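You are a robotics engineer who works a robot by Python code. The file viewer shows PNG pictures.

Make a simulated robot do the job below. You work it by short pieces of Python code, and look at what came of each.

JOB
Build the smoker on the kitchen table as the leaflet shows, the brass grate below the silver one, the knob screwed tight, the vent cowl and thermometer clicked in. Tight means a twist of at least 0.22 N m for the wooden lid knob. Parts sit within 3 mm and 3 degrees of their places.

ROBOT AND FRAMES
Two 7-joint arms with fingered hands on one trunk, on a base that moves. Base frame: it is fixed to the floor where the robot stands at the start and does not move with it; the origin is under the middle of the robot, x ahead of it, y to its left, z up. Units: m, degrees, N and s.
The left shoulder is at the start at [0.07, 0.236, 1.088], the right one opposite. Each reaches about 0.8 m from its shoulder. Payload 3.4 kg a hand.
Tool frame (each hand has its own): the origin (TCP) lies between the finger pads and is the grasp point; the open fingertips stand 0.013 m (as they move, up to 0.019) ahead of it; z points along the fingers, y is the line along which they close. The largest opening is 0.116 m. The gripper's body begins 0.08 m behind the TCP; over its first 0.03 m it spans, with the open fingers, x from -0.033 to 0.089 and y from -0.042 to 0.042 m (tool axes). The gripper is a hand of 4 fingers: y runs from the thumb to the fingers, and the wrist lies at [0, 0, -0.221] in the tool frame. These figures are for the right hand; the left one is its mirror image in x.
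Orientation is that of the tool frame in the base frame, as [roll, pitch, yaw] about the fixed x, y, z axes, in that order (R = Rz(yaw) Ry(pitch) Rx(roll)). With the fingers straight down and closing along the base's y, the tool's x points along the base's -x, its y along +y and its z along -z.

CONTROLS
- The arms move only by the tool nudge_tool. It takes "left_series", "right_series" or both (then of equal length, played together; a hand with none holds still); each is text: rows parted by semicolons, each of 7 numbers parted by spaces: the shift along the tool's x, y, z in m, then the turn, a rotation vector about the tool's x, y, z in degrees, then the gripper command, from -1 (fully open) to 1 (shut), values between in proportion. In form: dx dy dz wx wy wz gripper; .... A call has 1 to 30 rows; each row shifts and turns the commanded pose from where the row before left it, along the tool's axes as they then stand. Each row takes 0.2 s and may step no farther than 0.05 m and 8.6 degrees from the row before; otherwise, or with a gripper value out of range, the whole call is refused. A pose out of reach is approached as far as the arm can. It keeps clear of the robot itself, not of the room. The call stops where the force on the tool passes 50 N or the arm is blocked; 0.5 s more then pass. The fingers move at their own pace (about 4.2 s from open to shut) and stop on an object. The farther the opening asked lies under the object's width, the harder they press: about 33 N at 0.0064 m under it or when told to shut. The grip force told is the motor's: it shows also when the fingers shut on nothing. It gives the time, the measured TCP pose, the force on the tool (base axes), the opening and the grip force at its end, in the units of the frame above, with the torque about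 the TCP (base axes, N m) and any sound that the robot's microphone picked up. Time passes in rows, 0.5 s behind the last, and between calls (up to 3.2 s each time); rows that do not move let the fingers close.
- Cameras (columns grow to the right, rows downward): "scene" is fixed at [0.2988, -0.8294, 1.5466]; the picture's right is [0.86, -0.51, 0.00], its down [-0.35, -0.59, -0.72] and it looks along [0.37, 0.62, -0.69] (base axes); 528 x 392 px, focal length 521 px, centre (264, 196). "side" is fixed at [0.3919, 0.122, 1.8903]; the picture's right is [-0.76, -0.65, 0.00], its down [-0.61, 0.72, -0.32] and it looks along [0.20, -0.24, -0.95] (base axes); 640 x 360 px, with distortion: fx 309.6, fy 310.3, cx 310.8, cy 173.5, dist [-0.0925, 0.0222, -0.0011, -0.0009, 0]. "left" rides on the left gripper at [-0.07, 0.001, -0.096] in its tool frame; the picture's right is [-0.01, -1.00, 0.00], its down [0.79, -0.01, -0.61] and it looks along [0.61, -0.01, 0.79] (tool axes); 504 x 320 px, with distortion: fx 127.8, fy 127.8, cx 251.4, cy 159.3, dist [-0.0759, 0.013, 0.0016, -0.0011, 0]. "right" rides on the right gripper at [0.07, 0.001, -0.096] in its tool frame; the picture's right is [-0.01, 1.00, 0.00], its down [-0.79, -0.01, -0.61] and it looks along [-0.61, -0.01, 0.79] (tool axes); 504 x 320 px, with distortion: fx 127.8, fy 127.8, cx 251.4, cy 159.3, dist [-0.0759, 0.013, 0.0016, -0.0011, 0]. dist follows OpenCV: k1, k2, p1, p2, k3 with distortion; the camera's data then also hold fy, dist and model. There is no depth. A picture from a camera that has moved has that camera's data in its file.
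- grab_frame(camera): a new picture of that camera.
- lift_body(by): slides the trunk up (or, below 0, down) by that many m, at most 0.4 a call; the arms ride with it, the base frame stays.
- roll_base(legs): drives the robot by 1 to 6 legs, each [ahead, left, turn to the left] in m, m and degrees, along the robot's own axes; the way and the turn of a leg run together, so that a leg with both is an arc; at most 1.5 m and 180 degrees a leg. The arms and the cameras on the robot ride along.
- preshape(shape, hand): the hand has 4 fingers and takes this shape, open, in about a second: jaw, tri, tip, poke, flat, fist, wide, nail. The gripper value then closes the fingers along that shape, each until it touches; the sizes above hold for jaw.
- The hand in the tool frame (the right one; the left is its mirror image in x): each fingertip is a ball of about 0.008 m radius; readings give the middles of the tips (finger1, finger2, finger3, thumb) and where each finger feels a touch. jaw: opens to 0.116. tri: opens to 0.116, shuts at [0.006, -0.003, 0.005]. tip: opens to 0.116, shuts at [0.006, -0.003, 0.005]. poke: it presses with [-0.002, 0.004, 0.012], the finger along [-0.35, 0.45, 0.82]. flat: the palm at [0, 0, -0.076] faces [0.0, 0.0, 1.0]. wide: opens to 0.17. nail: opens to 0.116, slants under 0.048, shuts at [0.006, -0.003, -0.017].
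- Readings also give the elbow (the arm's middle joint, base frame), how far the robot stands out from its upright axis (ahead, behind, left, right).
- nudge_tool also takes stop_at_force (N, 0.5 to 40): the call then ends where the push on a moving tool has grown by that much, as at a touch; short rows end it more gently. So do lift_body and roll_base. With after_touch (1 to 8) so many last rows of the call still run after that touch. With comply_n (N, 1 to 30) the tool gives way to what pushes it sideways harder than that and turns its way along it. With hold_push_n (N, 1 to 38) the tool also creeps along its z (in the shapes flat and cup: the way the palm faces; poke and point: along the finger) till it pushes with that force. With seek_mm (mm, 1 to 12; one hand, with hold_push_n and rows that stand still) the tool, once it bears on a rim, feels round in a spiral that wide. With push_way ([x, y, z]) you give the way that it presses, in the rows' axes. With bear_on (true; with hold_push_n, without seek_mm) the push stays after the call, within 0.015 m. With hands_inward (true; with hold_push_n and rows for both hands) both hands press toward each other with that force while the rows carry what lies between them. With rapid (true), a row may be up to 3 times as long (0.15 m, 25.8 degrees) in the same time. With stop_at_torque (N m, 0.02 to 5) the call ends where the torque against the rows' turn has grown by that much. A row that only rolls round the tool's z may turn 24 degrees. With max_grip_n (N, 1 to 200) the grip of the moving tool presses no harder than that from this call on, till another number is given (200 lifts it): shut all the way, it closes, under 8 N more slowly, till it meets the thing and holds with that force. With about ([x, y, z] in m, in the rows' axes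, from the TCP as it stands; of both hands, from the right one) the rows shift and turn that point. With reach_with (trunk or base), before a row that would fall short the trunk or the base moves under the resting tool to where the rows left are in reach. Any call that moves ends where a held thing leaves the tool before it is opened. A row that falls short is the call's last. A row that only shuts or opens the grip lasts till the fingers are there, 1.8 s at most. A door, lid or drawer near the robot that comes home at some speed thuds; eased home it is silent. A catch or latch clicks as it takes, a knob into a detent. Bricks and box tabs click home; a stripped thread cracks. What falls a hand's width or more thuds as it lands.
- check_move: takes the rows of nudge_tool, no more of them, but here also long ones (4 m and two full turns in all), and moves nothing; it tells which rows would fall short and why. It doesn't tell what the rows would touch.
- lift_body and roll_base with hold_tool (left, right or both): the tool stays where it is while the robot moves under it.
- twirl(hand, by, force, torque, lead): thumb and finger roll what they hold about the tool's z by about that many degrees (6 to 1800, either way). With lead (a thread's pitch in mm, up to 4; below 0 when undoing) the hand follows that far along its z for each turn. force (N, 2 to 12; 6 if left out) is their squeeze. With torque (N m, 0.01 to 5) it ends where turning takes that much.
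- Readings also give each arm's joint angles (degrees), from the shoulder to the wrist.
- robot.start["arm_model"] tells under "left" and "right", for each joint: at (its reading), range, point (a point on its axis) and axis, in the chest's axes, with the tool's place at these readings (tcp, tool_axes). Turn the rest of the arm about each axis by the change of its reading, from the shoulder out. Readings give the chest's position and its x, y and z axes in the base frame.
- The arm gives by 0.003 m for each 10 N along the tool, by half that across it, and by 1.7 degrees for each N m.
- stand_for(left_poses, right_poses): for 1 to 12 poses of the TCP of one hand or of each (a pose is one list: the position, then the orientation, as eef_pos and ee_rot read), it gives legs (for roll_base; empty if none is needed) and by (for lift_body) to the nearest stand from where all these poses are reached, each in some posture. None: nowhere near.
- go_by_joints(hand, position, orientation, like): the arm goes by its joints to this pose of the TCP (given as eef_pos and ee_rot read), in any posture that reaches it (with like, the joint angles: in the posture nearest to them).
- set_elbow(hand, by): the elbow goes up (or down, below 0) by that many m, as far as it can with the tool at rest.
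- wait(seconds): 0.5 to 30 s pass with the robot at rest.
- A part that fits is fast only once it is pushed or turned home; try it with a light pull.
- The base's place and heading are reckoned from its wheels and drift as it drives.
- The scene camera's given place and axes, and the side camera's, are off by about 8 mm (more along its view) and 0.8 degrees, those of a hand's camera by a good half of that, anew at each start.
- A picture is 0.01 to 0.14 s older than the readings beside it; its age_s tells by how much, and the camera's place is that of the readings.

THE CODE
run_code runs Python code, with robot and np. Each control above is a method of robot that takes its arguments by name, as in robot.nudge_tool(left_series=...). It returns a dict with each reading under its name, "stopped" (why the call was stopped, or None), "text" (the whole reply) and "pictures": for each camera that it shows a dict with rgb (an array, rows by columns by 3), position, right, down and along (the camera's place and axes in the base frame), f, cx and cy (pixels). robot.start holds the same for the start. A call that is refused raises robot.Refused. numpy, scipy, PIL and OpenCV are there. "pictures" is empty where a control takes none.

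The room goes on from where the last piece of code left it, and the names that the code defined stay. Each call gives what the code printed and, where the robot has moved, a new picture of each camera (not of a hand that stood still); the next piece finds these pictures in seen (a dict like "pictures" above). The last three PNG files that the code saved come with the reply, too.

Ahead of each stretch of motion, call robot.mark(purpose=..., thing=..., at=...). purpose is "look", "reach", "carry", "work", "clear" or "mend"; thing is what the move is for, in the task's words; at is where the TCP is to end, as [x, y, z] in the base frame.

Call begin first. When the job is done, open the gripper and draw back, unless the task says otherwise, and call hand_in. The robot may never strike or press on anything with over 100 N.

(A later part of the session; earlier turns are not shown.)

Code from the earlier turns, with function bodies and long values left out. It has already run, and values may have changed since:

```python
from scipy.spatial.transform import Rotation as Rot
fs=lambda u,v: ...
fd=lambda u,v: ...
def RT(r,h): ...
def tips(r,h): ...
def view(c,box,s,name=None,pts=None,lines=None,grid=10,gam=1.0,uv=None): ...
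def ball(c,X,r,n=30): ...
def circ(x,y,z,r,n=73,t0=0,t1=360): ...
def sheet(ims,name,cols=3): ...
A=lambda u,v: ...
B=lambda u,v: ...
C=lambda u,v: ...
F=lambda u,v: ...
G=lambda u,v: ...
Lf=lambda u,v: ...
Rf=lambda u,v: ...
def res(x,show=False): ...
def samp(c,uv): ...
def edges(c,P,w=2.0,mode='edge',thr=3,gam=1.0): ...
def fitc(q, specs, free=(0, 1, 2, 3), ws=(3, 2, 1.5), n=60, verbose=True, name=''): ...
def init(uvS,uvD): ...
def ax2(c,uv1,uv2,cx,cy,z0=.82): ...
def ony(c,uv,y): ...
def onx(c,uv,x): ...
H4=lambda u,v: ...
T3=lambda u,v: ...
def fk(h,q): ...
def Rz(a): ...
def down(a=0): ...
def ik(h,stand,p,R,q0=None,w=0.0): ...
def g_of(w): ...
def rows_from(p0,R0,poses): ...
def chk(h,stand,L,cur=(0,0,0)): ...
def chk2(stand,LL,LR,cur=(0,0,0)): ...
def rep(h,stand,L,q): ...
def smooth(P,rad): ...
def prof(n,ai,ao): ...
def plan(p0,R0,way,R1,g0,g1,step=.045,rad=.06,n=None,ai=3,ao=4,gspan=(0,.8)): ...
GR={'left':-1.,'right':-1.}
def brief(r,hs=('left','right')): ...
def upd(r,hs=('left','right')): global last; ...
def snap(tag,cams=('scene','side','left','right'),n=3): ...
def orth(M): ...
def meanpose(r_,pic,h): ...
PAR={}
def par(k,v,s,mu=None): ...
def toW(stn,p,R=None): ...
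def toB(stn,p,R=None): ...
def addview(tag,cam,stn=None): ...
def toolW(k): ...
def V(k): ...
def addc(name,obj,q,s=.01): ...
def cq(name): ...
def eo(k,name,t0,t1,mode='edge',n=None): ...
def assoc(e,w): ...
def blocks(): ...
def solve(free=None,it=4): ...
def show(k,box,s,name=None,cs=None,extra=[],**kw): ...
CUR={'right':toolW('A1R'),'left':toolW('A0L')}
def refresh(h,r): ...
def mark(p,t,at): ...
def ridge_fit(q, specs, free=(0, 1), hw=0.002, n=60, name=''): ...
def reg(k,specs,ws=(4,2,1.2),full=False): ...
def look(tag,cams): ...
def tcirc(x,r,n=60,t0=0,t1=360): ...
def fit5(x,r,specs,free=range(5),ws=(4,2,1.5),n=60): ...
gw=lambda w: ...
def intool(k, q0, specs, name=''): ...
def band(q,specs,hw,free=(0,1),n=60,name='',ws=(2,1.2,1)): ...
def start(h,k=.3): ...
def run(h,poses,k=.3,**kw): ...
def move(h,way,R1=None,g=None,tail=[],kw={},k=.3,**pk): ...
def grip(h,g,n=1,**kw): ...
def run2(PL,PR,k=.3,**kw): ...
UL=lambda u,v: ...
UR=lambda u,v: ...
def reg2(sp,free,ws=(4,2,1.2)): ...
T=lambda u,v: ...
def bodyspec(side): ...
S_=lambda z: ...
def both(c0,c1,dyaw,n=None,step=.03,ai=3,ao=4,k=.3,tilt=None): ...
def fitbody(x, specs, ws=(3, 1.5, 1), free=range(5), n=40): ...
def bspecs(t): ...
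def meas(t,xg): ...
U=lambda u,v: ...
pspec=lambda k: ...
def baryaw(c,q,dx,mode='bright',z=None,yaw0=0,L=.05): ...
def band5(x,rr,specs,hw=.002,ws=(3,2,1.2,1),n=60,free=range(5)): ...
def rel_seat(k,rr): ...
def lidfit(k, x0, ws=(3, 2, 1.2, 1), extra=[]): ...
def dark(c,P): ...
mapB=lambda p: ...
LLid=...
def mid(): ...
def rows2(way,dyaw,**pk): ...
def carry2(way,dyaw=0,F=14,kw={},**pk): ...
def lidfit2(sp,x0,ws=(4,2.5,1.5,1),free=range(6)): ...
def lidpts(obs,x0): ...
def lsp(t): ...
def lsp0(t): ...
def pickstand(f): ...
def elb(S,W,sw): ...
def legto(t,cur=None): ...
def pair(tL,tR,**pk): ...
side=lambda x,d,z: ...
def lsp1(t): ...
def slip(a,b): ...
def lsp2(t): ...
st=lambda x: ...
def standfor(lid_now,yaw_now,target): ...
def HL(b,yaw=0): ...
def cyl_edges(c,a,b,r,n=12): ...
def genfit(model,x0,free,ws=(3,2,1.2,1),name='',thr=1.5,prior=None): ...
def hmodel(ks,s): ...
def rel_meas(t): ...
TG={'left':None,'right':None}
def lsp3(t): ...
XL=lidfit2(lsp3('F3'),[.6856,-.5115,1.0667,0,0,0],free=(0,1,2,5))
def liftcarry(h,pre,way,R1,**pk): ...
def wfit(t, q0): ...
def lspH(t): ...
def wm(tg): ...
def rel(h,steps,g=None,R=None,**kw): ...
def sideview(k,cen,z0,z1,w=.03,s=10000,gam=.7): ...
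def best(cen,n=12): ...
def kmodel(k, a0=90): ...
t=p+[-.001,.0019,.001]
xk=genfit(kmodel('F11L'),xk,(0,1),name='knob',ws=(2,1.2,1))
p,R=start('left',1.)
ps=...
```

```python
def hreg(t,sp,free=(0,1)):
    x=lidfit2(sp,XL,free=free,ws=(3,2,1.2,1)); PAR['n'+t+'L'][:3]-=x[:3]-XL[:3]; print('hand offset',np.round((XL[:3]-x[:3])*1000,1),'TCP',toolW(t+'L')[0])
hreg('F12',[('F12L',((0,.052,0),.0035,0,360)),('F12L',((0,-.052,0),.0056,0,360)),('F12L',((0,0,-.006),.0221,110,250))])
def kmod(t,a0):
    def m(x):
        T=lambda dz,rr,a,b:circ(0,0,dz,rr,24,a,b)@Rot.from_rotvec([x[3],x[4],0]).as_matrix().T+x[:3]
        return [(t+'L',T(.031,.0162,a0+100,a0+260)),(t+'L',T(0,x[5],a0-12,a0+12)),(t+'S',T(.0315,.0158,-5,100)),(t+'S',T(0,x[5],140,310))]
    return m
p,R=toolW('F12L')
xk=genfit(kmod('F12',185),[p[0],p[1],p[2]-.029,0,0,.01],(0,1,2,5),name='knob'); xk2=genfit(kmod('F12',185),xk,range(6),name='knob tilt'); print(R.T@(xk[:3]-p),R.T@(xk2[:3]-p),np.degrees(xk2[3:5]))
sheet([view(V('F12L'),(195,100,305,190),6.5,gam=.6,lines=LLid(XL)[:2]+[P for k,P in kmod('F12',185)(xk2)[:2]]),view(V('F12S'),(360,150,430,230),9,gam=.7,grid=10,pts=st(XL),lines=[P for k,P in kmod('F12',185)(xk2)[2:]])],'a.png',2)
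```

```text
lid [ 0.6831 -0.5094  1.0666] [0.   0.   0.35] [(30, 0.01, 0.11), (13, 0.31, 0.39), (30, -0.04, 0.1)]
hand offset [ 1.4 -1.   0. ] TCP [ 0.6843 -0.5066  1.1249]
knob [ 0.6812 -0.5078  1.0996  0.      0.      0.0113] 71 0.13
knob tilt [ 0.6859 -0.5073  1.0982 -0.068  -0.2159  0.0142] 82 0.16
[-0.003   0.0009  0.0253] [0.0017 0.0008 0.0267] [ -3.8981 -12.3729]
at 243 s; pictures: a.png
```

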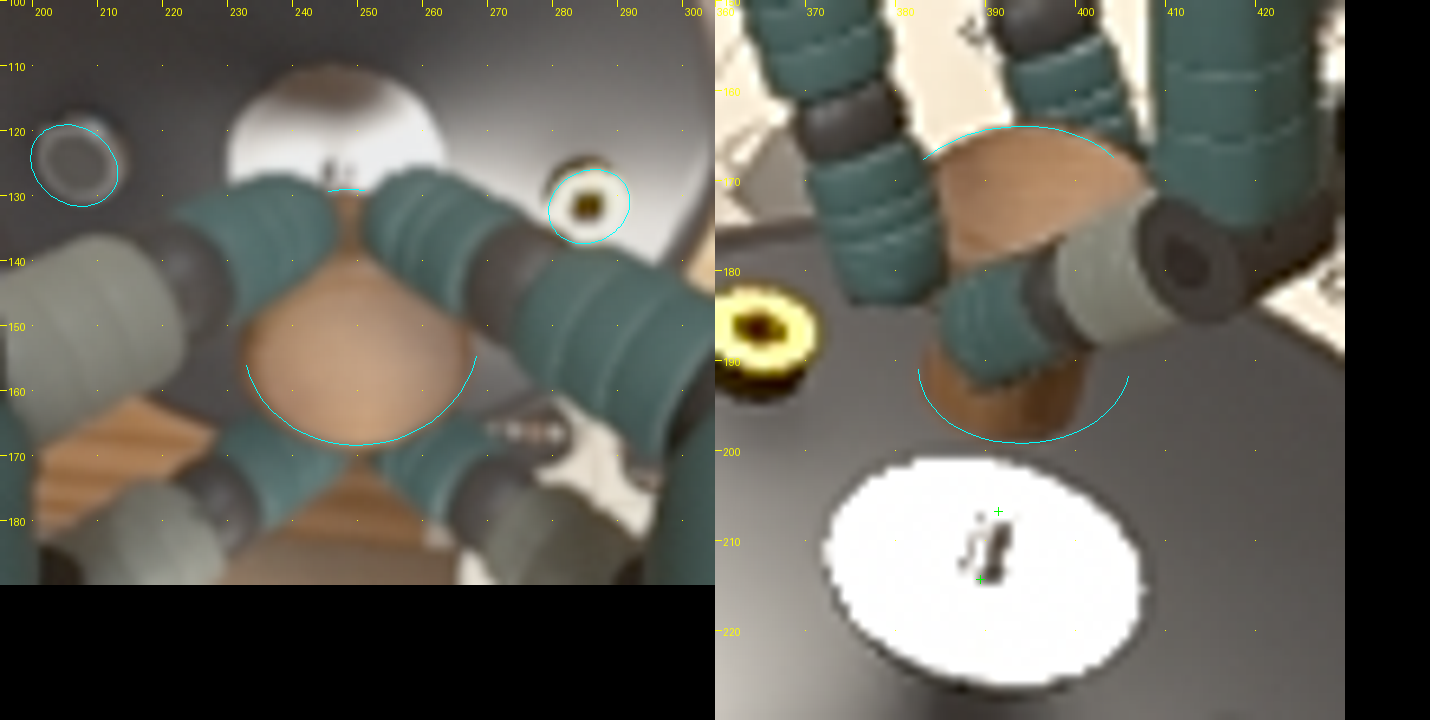

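```python
cS=V('F12S'); cH=V('F12L')
for z in(1.092,1.094,1.096,1.098):
    print(z,'foot scene',cS.onz((391.4,192.9),z)[:2],fitc([*cS.onz((391.4,192.9),z),.0108],[(cS,150,290,'edge')],free=(0,1,3),ws=(1.2,1),verbose=False),'hand near edge',cH.onz((248.5,129.3),z)[:2]+[.0108,0])
for z in(1.122,1.124,1.126,1.128):
    print(z,'head scene',fitc([.6843,-.5066,z,.0162],[(cS,0,100,'edge')],free=(0,1),ws=(2,1.2,1),verbose=False)[:2],'hand',fitc([.6843,-.5066,z,.0162],[(cH,-80,90,'edge')],free=(0,1,3),ws=(2,1.2,1),verbose=False))
# same measure when it stood on the board
c0_=V('F10L'); print('board: near edge',c0_.onz((248.5,126.6),.7585)[:2]-[0,.0108],[ (z,fitc([.727,-.333,z,.0162],[(c0_,190,350,'edge')],free=(0,1,3),ws=(2,1.2,1),verbose=False).round(4)) for z in(.788,.790,.792)])
p,R=toolW('F12L'); L_=[circ(p[0],p[1],p[2]-.029,.0108),circ(p[0],p[1],p[2]+.002,.0162)]
sheet([view(cH,(215,115,285,180),10,gam=.6,lines=L_),view(cS,(365,155,420,220),10,gam=.7,grid=10,pts=st(XL),lines=L_)],'a.png',2)
```

```text
1.092 foot scene [ 0.6854 -0.5042] [ 0.6858 -0.5043  1.092   0.0113] hand near edge [ 0.6845 -0.5084]
1.094 foot scene [ 0.6837 -0.5056] [ 0.6841 -0.5057  1.094   0.0113] hand near edge [ 0.6836 -0.5084]
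1.096 foot scene [ 0.682 -0.507] [ 0.6824 -0.5071  1.096   0.0112] hand near edge [ 0.6826 -0.5084]
1.098 foot scene [ 0.6803 -0.5084] [ 0.6807 -0.5085  1.098   0.0112] hand near edge [ 0.6817 -0.5085]
1.122 head scene [ 0.6799 -0.5009] hand [ 0.6888 -0.5051  1.122   0.0152]
1.124 head scene [ 0.6874 -0.5022] hand [ 0.6873 -0.5053  1.124   0.0149]
1.126 head scene [ 0.6861 -0.5042] hand [ 0.6858 -0.5054  1.126   0.0146]
1.128 head scene [ 0.6843 -0.5058] hand [ 0.6843 -0.5055  1.128   0.0143]
board: near edge [ 0.7275 -0.3315] [(0.788, array([ 0.7266, -0.3353,  0.788 ,  0.0157])), (0.79, array([ 0.7275, -0.3312,  0.79  ,  0.0175])), (0.792, array([ 0.728 , -0.3317,  0.792 ,  0.0165]))]
at 243 s; pictures: a.png
```

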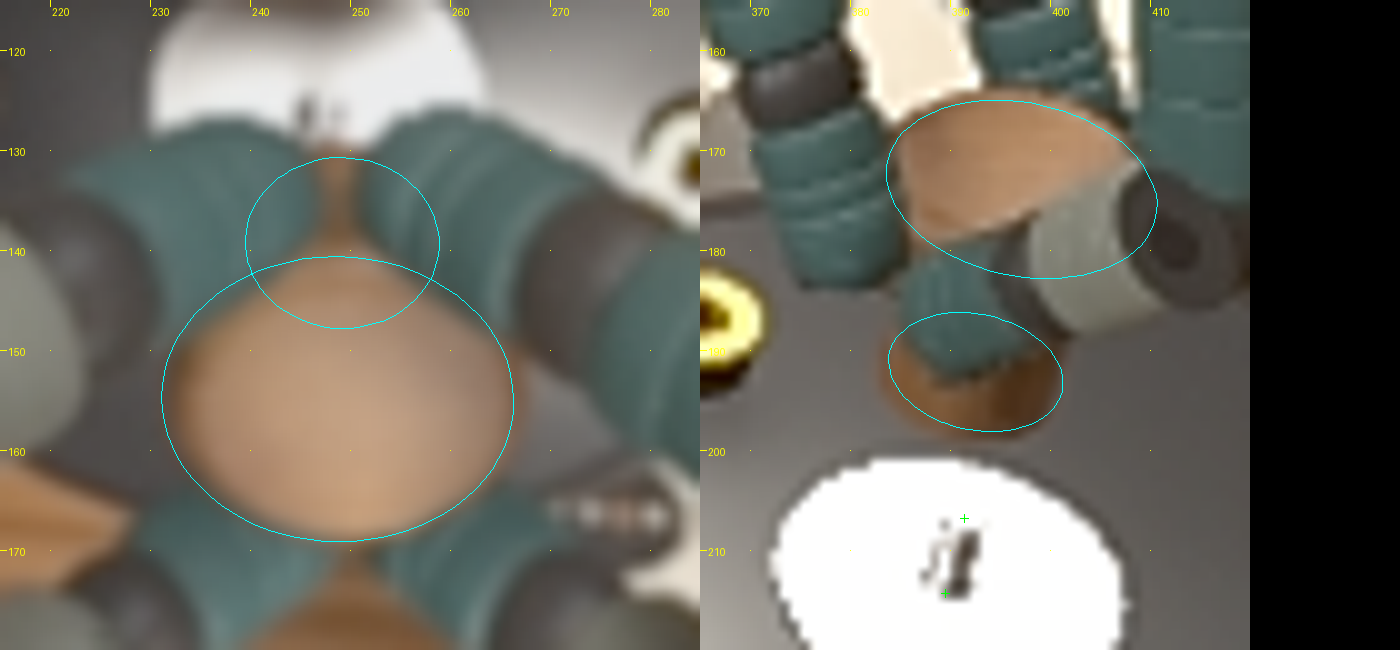

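```python
t=CUR['left'][0]+[.0014,-.0037,-.018]
r=move('left',[t],step=.009)
look('F13',['scene','left'])
def foot(tg,z,r0=.0112,box=(360,165,425,235)):
    cS=V(tg+'S'); q=fitc([*XL[:2],z,r0],[(cS,150,290,'edge')],free=(0,1),ws=(2.5,1.5,1),name='foot'); print('stud-foot',XL[:2]-q[:2])
    sheet([view(V(tg+'L'),(185,105,315,195),6,gam=.6,lines=LLid(XL)[:2]),view(cS,box,9,gam=.7,grid=10,pts=st(XL),lines=[circ(*q)])],'a.png',2); return q
q=foot('F13',CUR['left'][0][2]-.0294)
```

```text
t 244.5 stopped: None
  left {'eef_pos': [0.6801, -0.5164, 1.1076], 'ee_rot': [179.9, 0.2, 4.1], 'ft_force': [-0.3, -1.2, 0.5], 'ft_torque': [0.02, -0.02, 0.01], 'grip_width': 0.0142, 'finger_force': 15.6, 'shape': 'tri', 'fingertips': [[-0.0188, 0.009, 0.0018], [0.0199, 0.0079, 0.0002], [0.0188, -0.0095, 0.0022], [-0.02, -0.0089, 0.0019]], 'touch': [[-0.0139, 0.0071, 0.0025], [0.014, 0.006, 0.0019], [0.0148, -0.0073, 0.0021], [-0.0145, -0.007, 0.0016]], 'joint angles': [135.5, 4.6, -120.8, 80.1, -39.9, 79.2, 172.8], 'elbow': [0.6024, -0.2209, 1.3644]}
   {"left joints allow a turn about the tool's z of": [360.0, -20.0], 'robot x, y, heading': [0.2596, -0.3372, -21.1], 'chest position': [0.2633, -0.3417, 1.1781]}
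  W left [ 0.6825 -0.5076  1.1071] [179.89   0.21   4.54]
  err mm [-1.8  1.7  0.2]
foot [ 0.6827 -0.5075  1.0777  0.0112] n 56 mad 0.17
stud-foot [ 0.0018 -0.003 ]
at 244 s; pictures: scene, left, side, a.png
```

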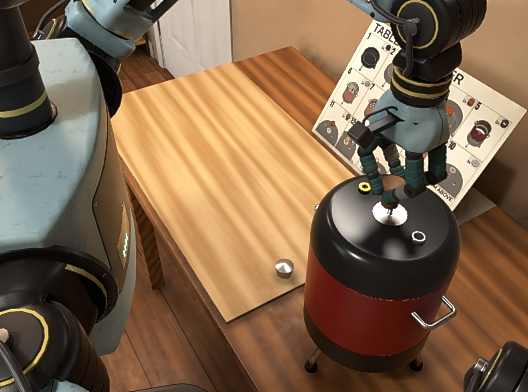

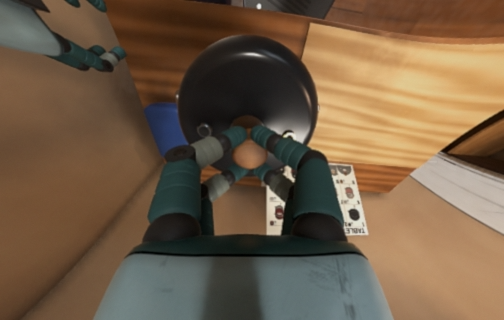

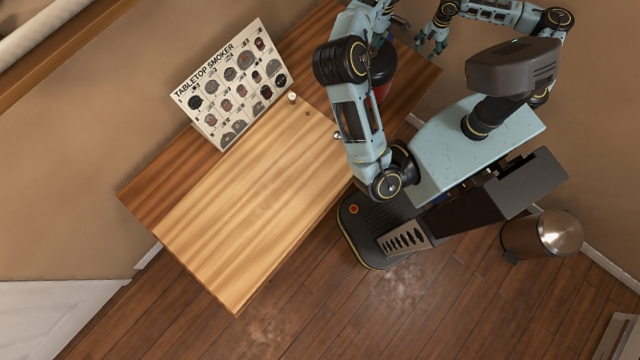

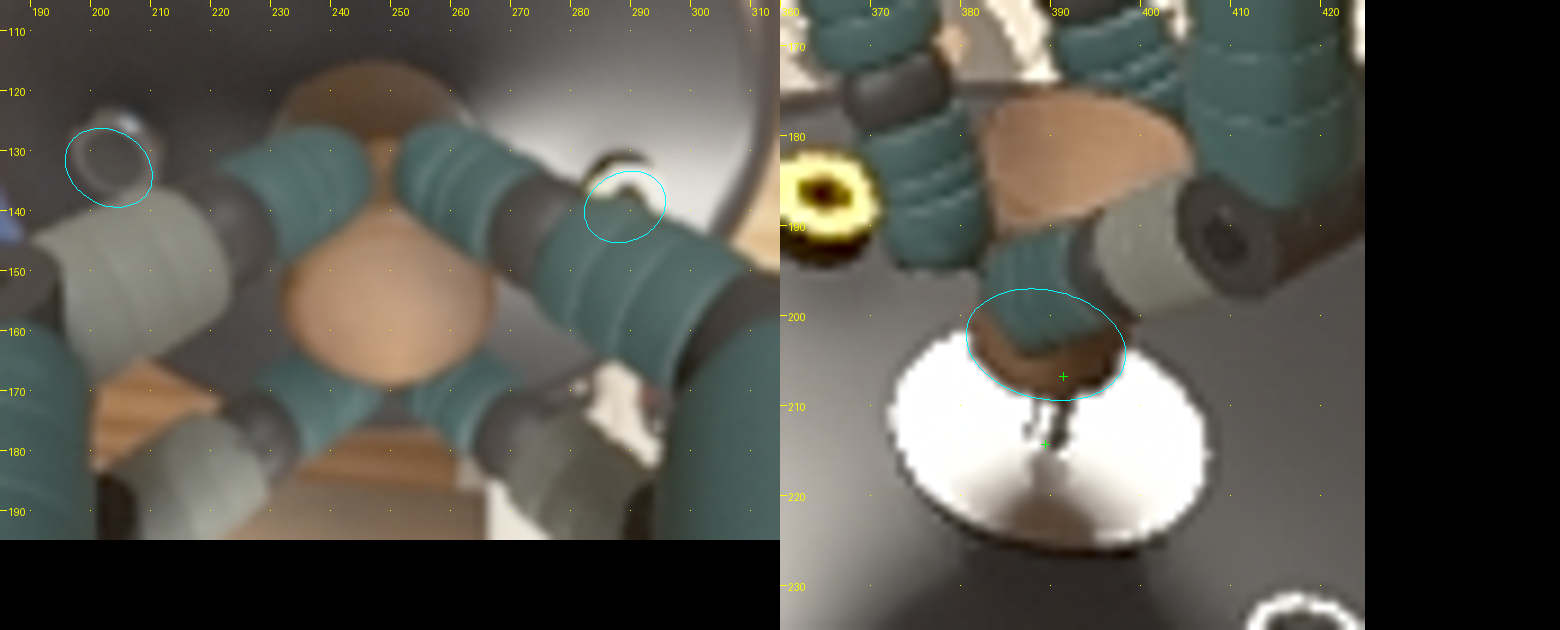

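```python
r=rel('left',[(.0012,-.0015,-.001),(.002,-.0026,-.0025)])
look('F14',['scene','left']); q=foot('F14',CUR['left'][0][2]-.0294)
hreg('F14',[('F14L',((0,-.052,0),.0056,120,300)),('F14L',((0,0,-.006),.0221,135,235))])
```

```text
t 245.4 stopped: None
  left {'eef_pos': [0.6825, -0.5186, 1.1045], 'ee_rot': [179.9, 0.3, 4.2], 'ft_force': [0.2, 0.1, 0.1], 'ft_torque': [0.0, -0.01, -0.03], 'grip_width': 0.0142, 'finger_force': 16.4, 'shape': 'tri', 'fingertips': [[-0.0188, 0.009, 0.0018], [0.0199, 0.0079, 0.0002], [0.0188, -0.0095, 0.0022], [-0.02, -0.0089, 0.0019]], 'touch': [[-0.0136, 0.0079, 0.0029], [0.0142, 0.0064, 0.0025], [0.0137, -0.0068, 0.0029], [-0.0154, -0.0073, 0.0011]], 'joint angles': [134.8, 4.1, -121.0, 79.2, -40.1, 79.1, 172.5], 'elbow': [0.6008, -0.2241, 1.3622]}
   {"left joints allow a turn about the tool's z of": [360.0, -20.0], 'robot x, y, heading': [0.2596, -0.3372, -21.1], 'chest position': [0.2635, -0.3417, 1.1781]}
  W left [ 0.6849 -0.5106  1.1044] [179.9    0.24   4.64]
  err mm [ 0.4 -0.5 -0.2]
foot [ 0.6847 -0.5108  1.075   0.0112] n 57 mad 0.1
stud-foot [-0.0003  0.0003]
lid [ 0.6833 -0.5104  1.0666] [0.   0.   0.35] [(13, -0.11, 0.21), (30, -0.01, 0.11)]
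hand offset [ 1.2 -0.   0. ] TCP [ 0.6861 -0.5107  1.1044]
at 245 s; pictures: scene, left, side, a.png
```

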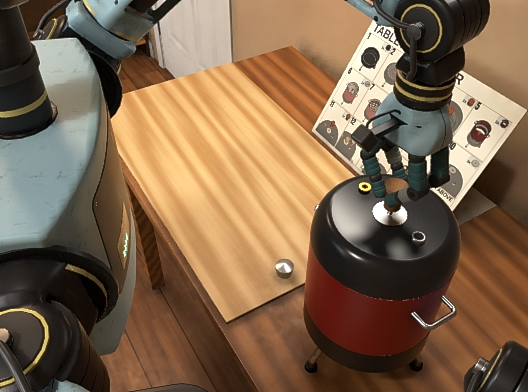

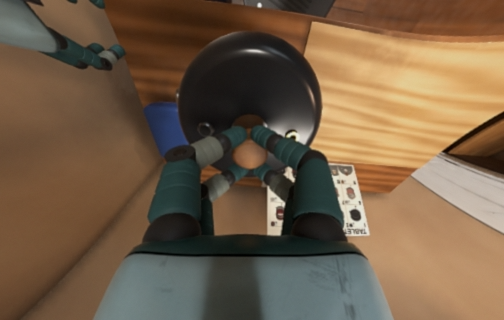

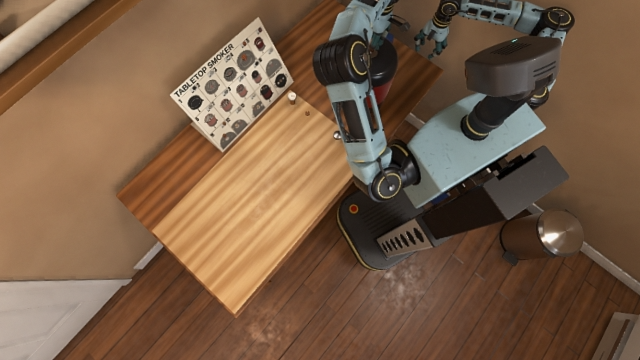

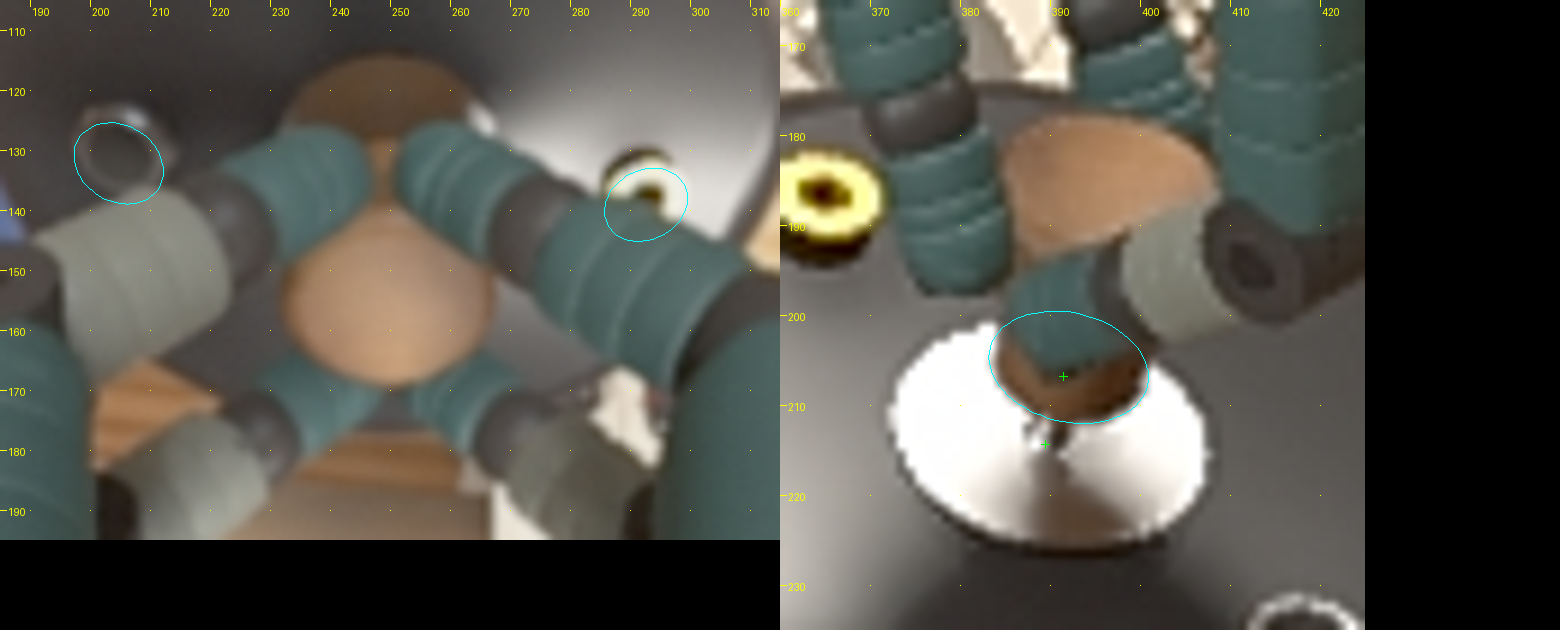

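```python
r=rel('left',[(-.0002,.0002,0)]*6,hold_push_n=4)
look('F15',['scene','left']); q=foot('F15',CUR['left'][0][2]-.0294)
```

```text
t 247.1 stopped: None
  left {'eef_pos': [0.682, -0.5181, 1.0965], 'ee_rot': [-180.0, 0.1, 4.2], 'ft_force': [-0.9, -0.3, -0.4], 'mean force': [-0.37, -0.39, -0.2], 'ft_torque': [0.06, -0.09, -0.01], 'grip_width': 0.014, 'finger_force': 16.0, 'shape': 'tri', 'fingertips': [[-0.0188, 0.009, 0.0018], [0.0199, 0.0079, 0.0002], [0.0188, -0.0095, 0.0022], [-0.02, -0.0089, 0.0019]], 'touch': [[-0.0136, 0.0073, 0.0036], [0.0135, 0.0065, 0.0024], [0.0143, -0.0073, 0.0032], [-0.0146, -0.0069, 0.0021]], 'joint angles': [134.3, 4.1, -121.5, 80.1, -40.6, 78.0, 172.9], 'elbow': [0.6045, -0.2209, 1.3616]}
   {"left joints allow a turn about the tool's z of": [360.0, -20.0], 'robot x, y, heading': [0.2596, -0.3372, -21.1], 'chest position': [0.2633, -0.3417, 1.1781]}
  W left [ 0.6844 -0.5098  1.0959] [179.96   0.12   4.64]
  err mm [-0.3  0.6 -8.5]
foot [ 0.6852 -0.5103  1.0665  0.0112] n 58 mad 0.19
stud-foot [-0.0008 -0.0002]
at 247 s; pictures: scene, left, side, a.png
```

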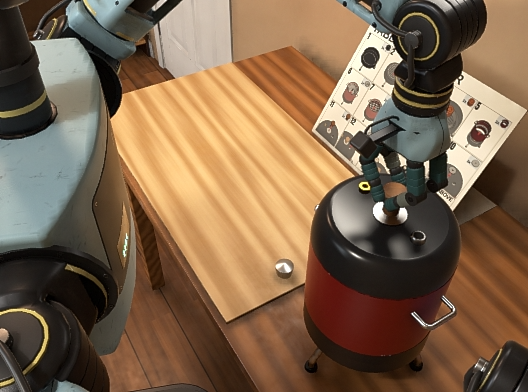

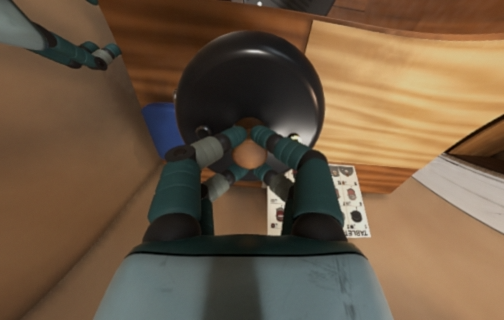

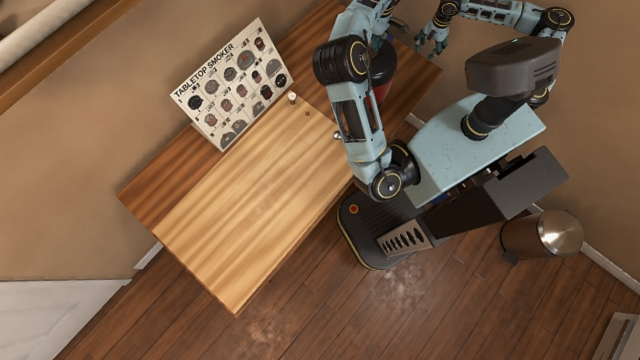

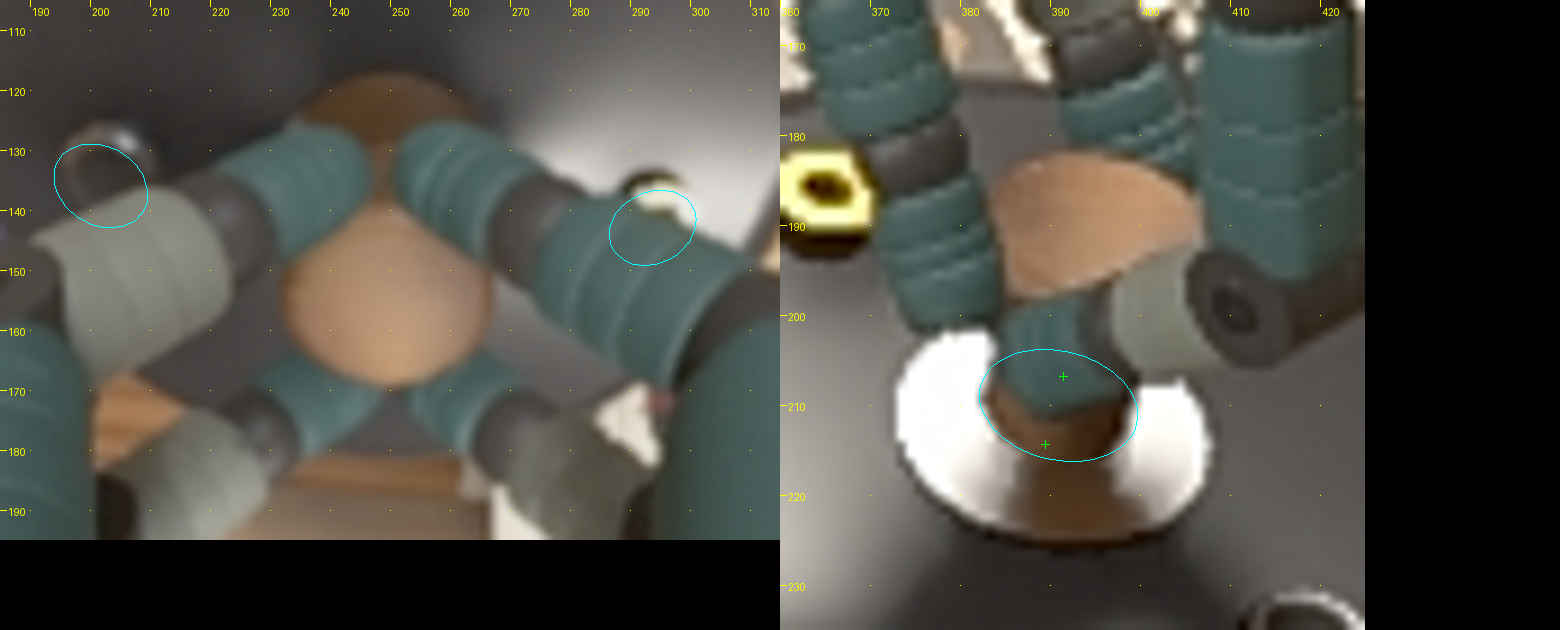

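```python
def spin(degs,g=None,h='left',**kw):
    g=GR[h] if g is None else g
    r=robot.nudge_tool(**{h+'_series':'; '.join('0 0 0 0 0 %.2f %.4f'%(d,g) for d in degs)},**kw); GR[h]=g; upd(r,(h,)); refresh(h,r); TG[h]=None; return r
def lidS(tg,which=(0,1,2)):
    sp=[]
    if 0 in which: sp+=[(tg+'S',((0,0,-.0575),.0995,140,300))]
    if 1 in which: sp+=[(tg+'S',((0,.052,0),.0083,0,360)),(tg+'S',((0,.052,0),.0038,0,360))]
    if 2 in which: sp+=[(tg+'S',((0,-.052,0),.0086,0,360)),(tg+'S',((0,-.052,0),.0056,0,360))]
    return lidfit2(sp,XL,free=(0,1,5))
mark('work','wooden knob',[XL[0],XL[1],1.091])
r=spin([0,0,4,8]+[14]*12,hold_push_n=5,stop_at_torque=.1)
look('F16',['scene','left']); q=foot('F16',CUR['left'][0][2]-.0294,box=(345,160,440,255)); lidS('F16')
```

```text
t 251.0 stopped: None
  left {'eef_pos': [0.6814, -0.5196, 1.0962], 'ee_rot': [-179.8, -0.2, -175.6], 'ft_force': [-0.1, 1.0, 2.7], 'ft_torque': [-0.03, 0.05, 0.01], 'grip_width': 0.0134, 'finger_force': 15.8, 'shape': 'tri', 'fingertips': [[-0.0188, 0.0104, 0.0014], [0.0199, 0.0079, 0.0002], [0.0188, -0.0095, 0.0022], [-0.02, -0.0074, 0.0009]], 'touch': [[-0.0141, 0.0075, 0.0029], [0.0134, 0.0063, 0.0013], [0.0139, -0.0068, 0.0028], [-0.0146, -0.006, 0.0014]], 'joint angles': [114.3, 10.9, -95.5, 80.1, -66.3, 93.1, 4.5], 'elbow': [0.6559, -0.2149, 1.2867]}
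   {"left joints allow a turn about the tool's z of": [180.0, -200.0], 'robot x, y, heading': [0.2596, -0.3372, -21.1], 'chest position': [0.2642, -0.341, 1.1802]}
  W left [ 0.6832 -0.5111  1.0958] [-179.83   -0.14 -175.12]
foot [ 0.6856 -0.5111  1.0664  0.0112] n 58 mad 0.18
stud-foot [-0.0011  0.0007]
lid [ 0.6861 -0.5106  1.0666] [0.  0.  0.2] [(27, 0.09, 0.3), (26, -0.0, 0.19), (30, 0.01, 0.11), (26, -0.11, 0.19), (30, 0.3, 0.3)]
at 251 s; pictures: scene, left, side, a.png
```

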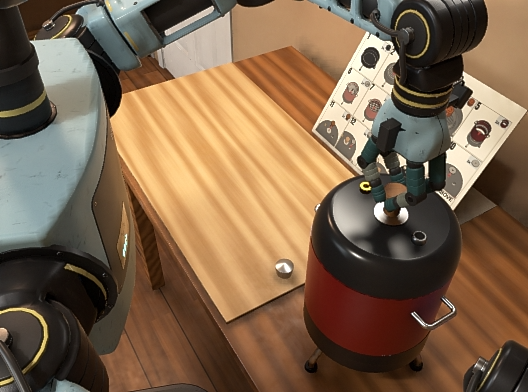

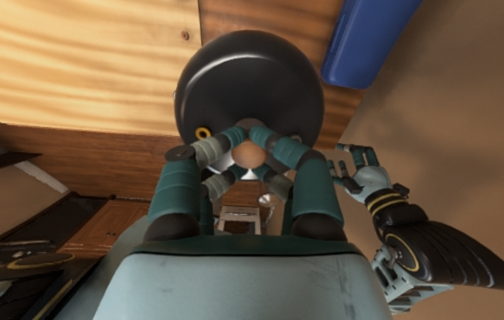

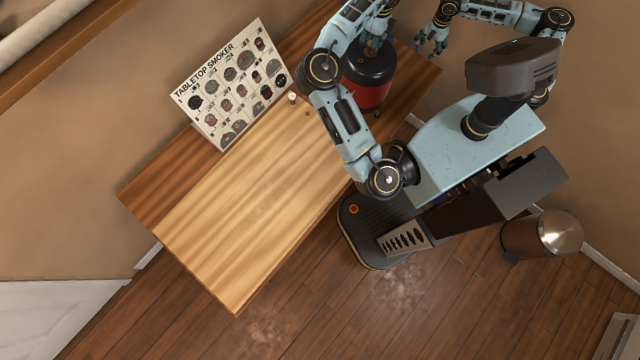

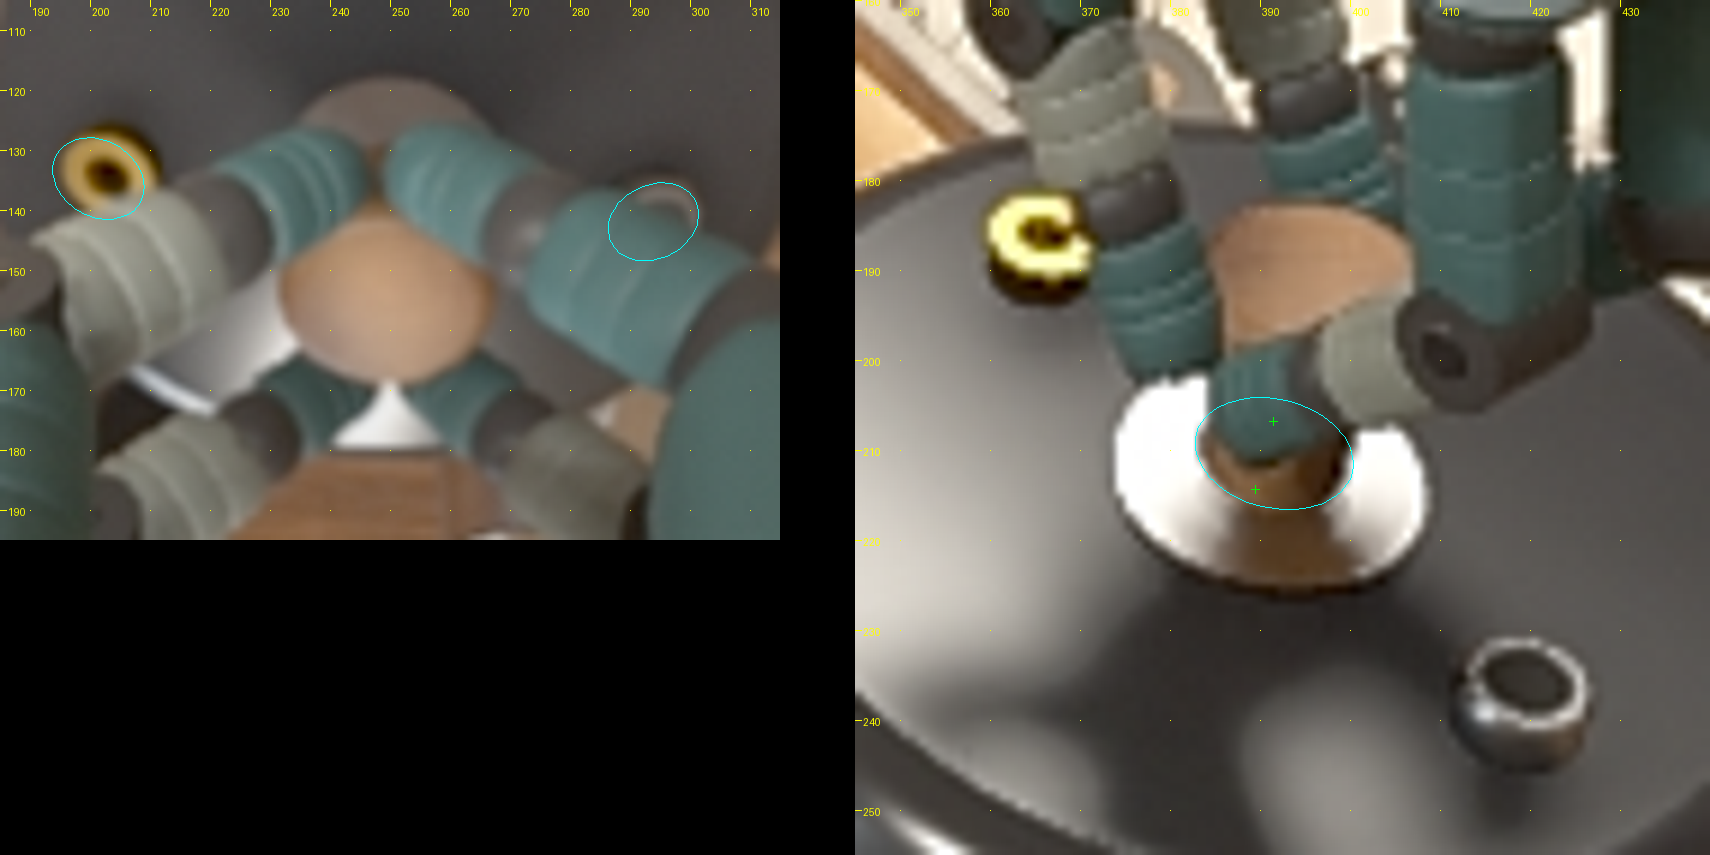

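```python
r=spin([10,20]+[22]*6+[10],hold_push_n=5,stop_at_torque=.1)
look('F17',['scene','left'])
def knobz(tg):
    cS=V(tg+'S'); x=lidS(tg)
    a=fitc([*x[:2],1.0665,.0112],[(cS,150,290,'edge')],free=(2,),ws=(2.5,1.5,1),verbose=False); b=fitc([*x[:2],CUR['left'][0][2]+.003,.016],[(cS,10,90,'edge')],free=(2,),ws=(2.5,1.5,1),verbose=False)
    print(tg,'foot z',round(a[2],4),'head z',round(b[2],4)); return view(cS,(360,170,425,235),8,gam=.7,grid=10,lines=[circ(*a,30,150,290),circ(*b,30,10,90)])
sheet([knobz(t) for t in('F15','F16','F17')],'a.png',3)
```

```text
t 253.4 stopped: None
  left {'eef_pos': [0.6828, -0.5195, 1.0954], 'ee_rot': [179.9, -0.1, 12.3], 'ft_force': [1.0, -0.7, 5.8], 'ft_torque': [0.06, -0.04, 0.08], 'grip_width': 0.0133, 'finger_force': 16.4, 'shape': 'tri', 'fingertips': [[-0.0188, 0.0104, 0.0014], [0.0199, 0.0079, 0.0002], [0.0188, -0.0095, 0.0022], [-0.02, -0.0074, 0.0009]], 'touch': [[-0.0141, 0.0069, 0.0028], [0.0145, 0.006, 0.0019], [0.0141, -0.0073, 0.003], [-0.015, -0.006, 0.0023]], 'joint angles': [103.1, 10.5, -81.3, 80.3, -79.3, 102.5, -164.6], 'elbow': [0.668, -0.2192, 1.2452]}
   {"left joints allow a turn about the tool's z of": [0.0, -360.0], 'robot x, y, heading': [0.2596, -0.3372, -21.1], 'chest position': [0.2633, -0.3425, 1.179]}
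  W left [ 0.6849 -0.5108  1.0953] [179.77  -0.05  12.78]
lid [ 0.6853 -0.5097  1.0666] [0.   0.   0.35] [(24, 0.03, 0.21), (23, -0.01, 0.12), (30, 0.03, 0.12), (23, -0.1, 0.12), (28, 0.26, 0.26)]
F15 foot z 1.066 head z 1.1002
lid [ 0.6861 -0.5106  1.0666] [0.  0.  0.2] [(27, 0.09, 0.3), (26, -0.0, 0.19), (30, 0.01, 0.11), (26, -0.11, 0.19), (30, 0.3, 0.3)]
F16 foot z 1.0657 head z 1.0997
lid [ 0.686  -0.5108  1.0666] [0.   0.   0.07] [(25, 0.08, 0.21), (26, 0.01, 0.11), (26, 0.07, 0.19), (17, -0.12, 0.21), (28, 0.35, 0.35)]
F17 foot z 1.0649 head z 1.0992
at 253 s; pictures: scene, left, side, a.png
```

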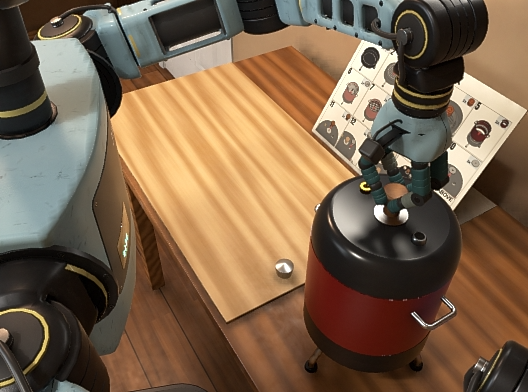

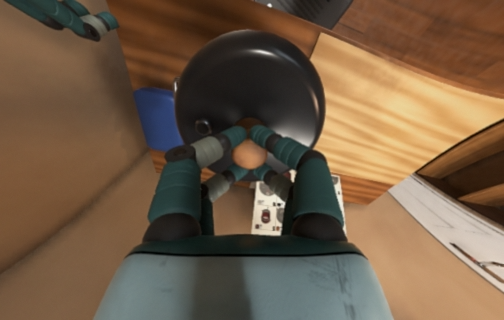

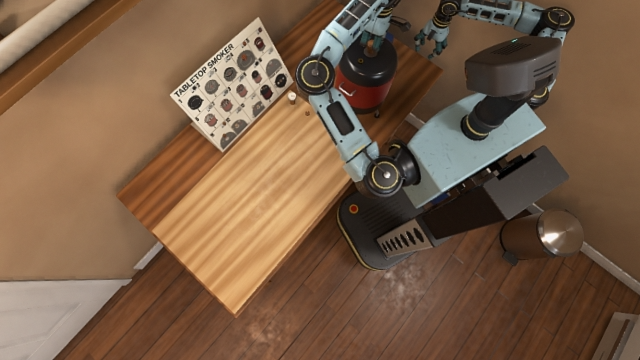

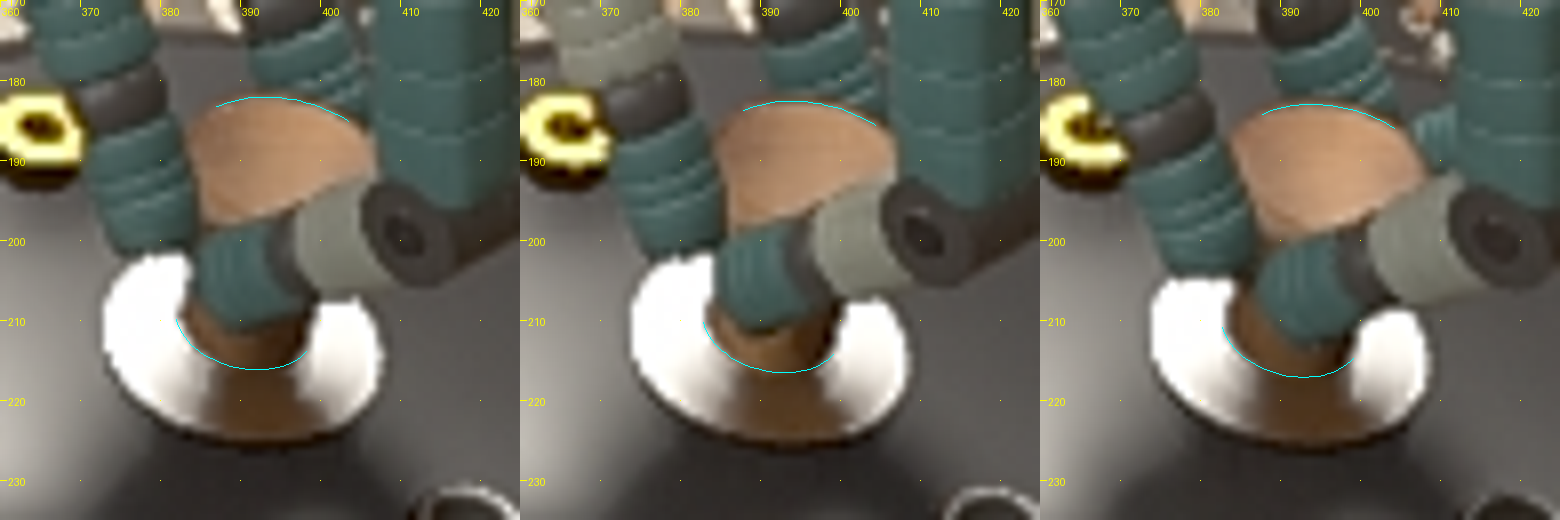

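```python
AX=np.array([.6848,-.5112])   # where the TCP is to stand
def rewind(total,z):
    spin([0],g=g_of(.026))
    n=int(np.ceil((total-24)/23)); spin([-12]+[-(total-24)/n]*n+[-12])
    p,R=CUR['left']; d=np.r_[AX,z]-p; d=np.where(abs(d)>.0007,d,0); print('corr',d)
    run('left',[(p+d,R,g_of(.018)),(p+d,R,1),(p+d,R,1)]); TG['left']=None
rewind(335,1.0935)
r=spin([4,6,8,8,8,8],hold_push_n=6,stop_at_torque=.12)
```

```text
t 255.1 stopped: None
  left {'eef_pos': [0.6825, -0.5193, 1.0951], 'ee_rot': [-180.0, 0.0, 12.2], 'ft_force': [-0.3, -0.6, -0.4], 'mean force': [-0.25, -0.07, -0.12], 'ft_torque': [-0.01, 0.0, 0.0], 'grip_width': 0.0255, 'finger_force': 0.0, 'shape': 'tri', 'fingertips': [[-0.0193, 0.0209, 0.0046], [0.0186, 0.0217, 0.0043], [0.0189, -0.0222, 0.0052], [-0.0189, -0.0211, 0.0046]], 'joint angles': [103.0, 10.4, -81.3, 80.1, -79.1, 102.7, -164.7], 'elbow': [0.668, -0.2192, 1.2452]}
   {"left joints allow a turn about the tool's z of": [0.0, -360.0], 'robot x, y, heading': [0.2596, -0.3372, -21.1], 'chest position': [0.2636, -0.3424, 1.1789]}
  W left [ 0.6845 -0.511   1.0951] [179.93   0.05  12.72]
t 258.9 stopped: None
  left {'eef_pos': [0.6816, -0.5173, 1.0927], 'ee_rot': [179.7, 0.2, -12.8], 'ft_force': [0.6, 0.7, 0.3], 'ft_torque': [0.0, 0.03, -0.02], 'grip_width': 0.0252, 'finger_force': 0.0, 'shape': 'tri', 'fingertips': [[-0.0193, 0.0209, 0.0046], [0.0188, 0.0202, 0.005], [0.0193, -0.0218, 0.0046], [-0.0189, -0.0211, 0.0046]], 'joint angles': [125.4, 8.6, -109.8, 80.7, -53.0, 84.0, 162.3], 'elbow': [0.6318, -0.2145, 1.3287]}
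   {"left joints allow a turn about the tool's z of": [340.0, -30.0], 'robot x, y, heading': [0.2596, -0.3372, -21.1], 'chest position': [0.2635, -0.3424, 1.1789]}
  W left [ 0.6835 -0.5095  1.0927] [179.7    0.23 -12.31]
corr [ 0.0013 -0.0017  0.0008]
t 261.3 stopped: None
  left {'eef_pos': [0.684, -0.5192, 1.0944], 'ee_rot': [179.8, 0.2, -12.8], 'ft_force': [-0.3, 0.0, 0.4], 'mean force': [-0.28, 0.46, -0.13], 'ft_torque': [0.03, 0.02, 0.01], 'grip_width': 0.0123, 'finger_force': 11.3, 'shape': 'tri', 'fingertips': [[-0.0185, 0.0109, 0.0027], [0.0185, 0.0102, 0.0031], [0.0196, -0.0108, 0.0038], [-0.0199, -0.0101, 0.003]], 'touch': [[-0.0143, 0.0076, 0.0037], [0.0137, 0.0072, 0.0041], [0.0138, -0.0089, 0.0044], [-0.0158, -0.0085, 0.0037]], 'joint angles': [125.2, 8.1, -109.8, 79.8, -53.0, 84.3, 161.9], 'elbow': [0.6273, -0.2172, 1.3289]}
   {"left joints allow a turn about the tool's z of": [340.0, -30.0], 'robot x, y, heading': [0.2596, -0.3372, -21.1], 'chest position': [0.2635, -0.3425, 1.1789]}
  W left [ 0.6856 -0.5111  1.0939] [179.79   0.26 -12.36]
  err mm [0.8 0.1 0.4]
t 263.1 stopped: None
  left {'eef_pos': [0.6811, -0.5196, 1.0928], 'ee_rot': [179.7, -0.2, -54.8], 'ft_force': [-1.0, 0.2, 7.2], 'ft_torque': [0.0, 0.01, 0.0], 'grip_width': 0.0112, 'finger_force': 16.0, 'shape': 'tri', 'fingertips': [[-0.0185, 0.0106, 0.0028], [0.0185, 0.0102, 0.0031], [0.0187, -0.0123, 0.0026], [-0.0198, -0.0077, 0.0019]], 'touch': [[-0.0153, 0.0075, 0.0031], [0.0141, 0.0071, 0.004], [0.0148, -0.0089, 0.0042], [-0.0147, -0.0059, 0.0026]], 'joint angles': [120.6, 9.5, -104.1, 80.0, -58.9, 87.4, 122.4], 'elbow': [0.6422, -0.2143, 1.3135]}
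   {"left joints allow a turn about the tool's z of": [300.0, -70.0], 'robot x, y, heading': [0.2596, -0.3372, -21.1], 'chest position': [0.261, -0.342, 1.1782]}
  W left [ 0.6841 -0.5121  1.0925] [179.75  -0.12 -54.35]
at 263 s; pictures: scene, left, side
```

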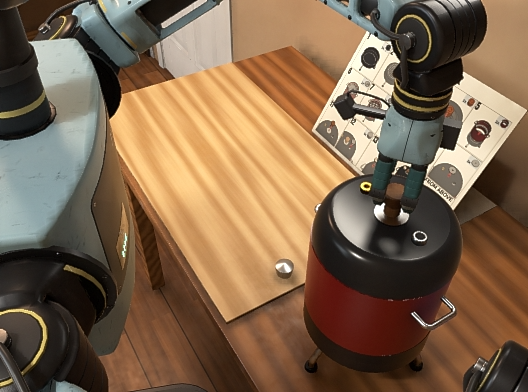

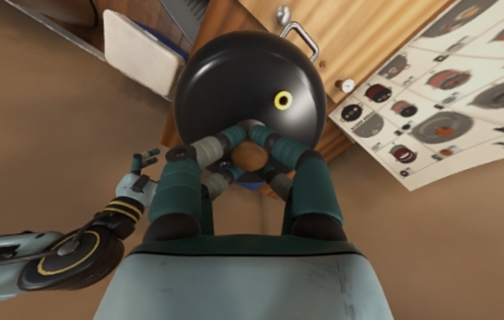

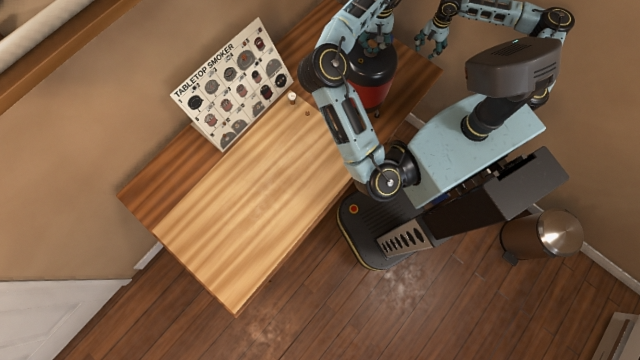

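```python
look('F18',['scene']); im=knobz('F18')
x=lidS('F9'); print('washer z',fitc([*x[:2],1.061,.022],[(V('F9S'),0,360,'edge')],free=(2,3),verbose=False))
r=spin([8]+[12]*22+[8],hold_push_n=6,stop_at_torque=.1)
look('F19',['scene']); sheet([im,knobz('F19')],'a.png',2)
```

```text
lid [ 0.6863 -0.5113  1.0666] [0. 0. 0.] [(24, -0.05, 0.2), (23, 0.0, 0.2), (30, -0.05, 0.1), (30, -0.11, 0.15), (30, 0.2, 0.2)]
F18 foot z 1.0648 head z 1.0992
lid [ 0.6845 -0.5105  1.0666] [0.   0.   0.32] [(25, -0.21, 0.41), (30, 0.1, 0.11), (30, 0.0, 0.19), (30, -0.08, 0.12), (30, 0.17, 0.17)]
washer z [ 0.6845 -0.5105  1.0611  0.0224]
t 268.7 stopped: None
  left {'eef_pos': [0.6835, -0.5195, 1.0907], 'ee_rot': [179.9, 0.0, 24.9], 'ft_force': [-0.6, -0.8, 6.0], 'ft_torque': [-0.02, -0.04, 0.01], 'grip_width': 0.011, 'finger_force': 15.4, 'shape': 'tri', 'fingertips': [[-0.0185, 0.0106, 0.0028], [0.0185, 0.0102, 0.0031], [0.0187, -0.0107, 0.0029], [-0.0205, -0.0071, 0.0023]], 'touch': [[-0.0155, 0.0067, 0.0044], [0.0129, 0.0074, 0.004], [0.0151, -0.0093, 0.0037], [-0.0155, -0.0054, 0.0037]], 'joint angles': [101.7, 10.1, -80.2, 80.0, -80.7, 103.4, -151.9], 'elbow': [0.6672, -0.2243, 1.2398]}
   {"left joints allow a turn about the tool's z of": [20.0, -330.0], 'robot x, y, heading': [0.2596, -0.3372, -21.1], 'chest position': [0.2625, -0.3427, 1.1791]}
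  W left [ 0.6861 -0.5116  1.0909] [179.97  -0.01  25.46]
lid [ 0.6863 -0.5113  1.0666] [ 0.    0.   -0.01] [(24, 0.0, 0.3), (23, -0.09, 0.29), (24, 0.06, 0.19), (28, -0.18, 0.25), (30, 0.32, 0.32)]
F19 foot z 1.0642 head z 1.0982
at 269 s; pictures: scene, left, side, a.png
```

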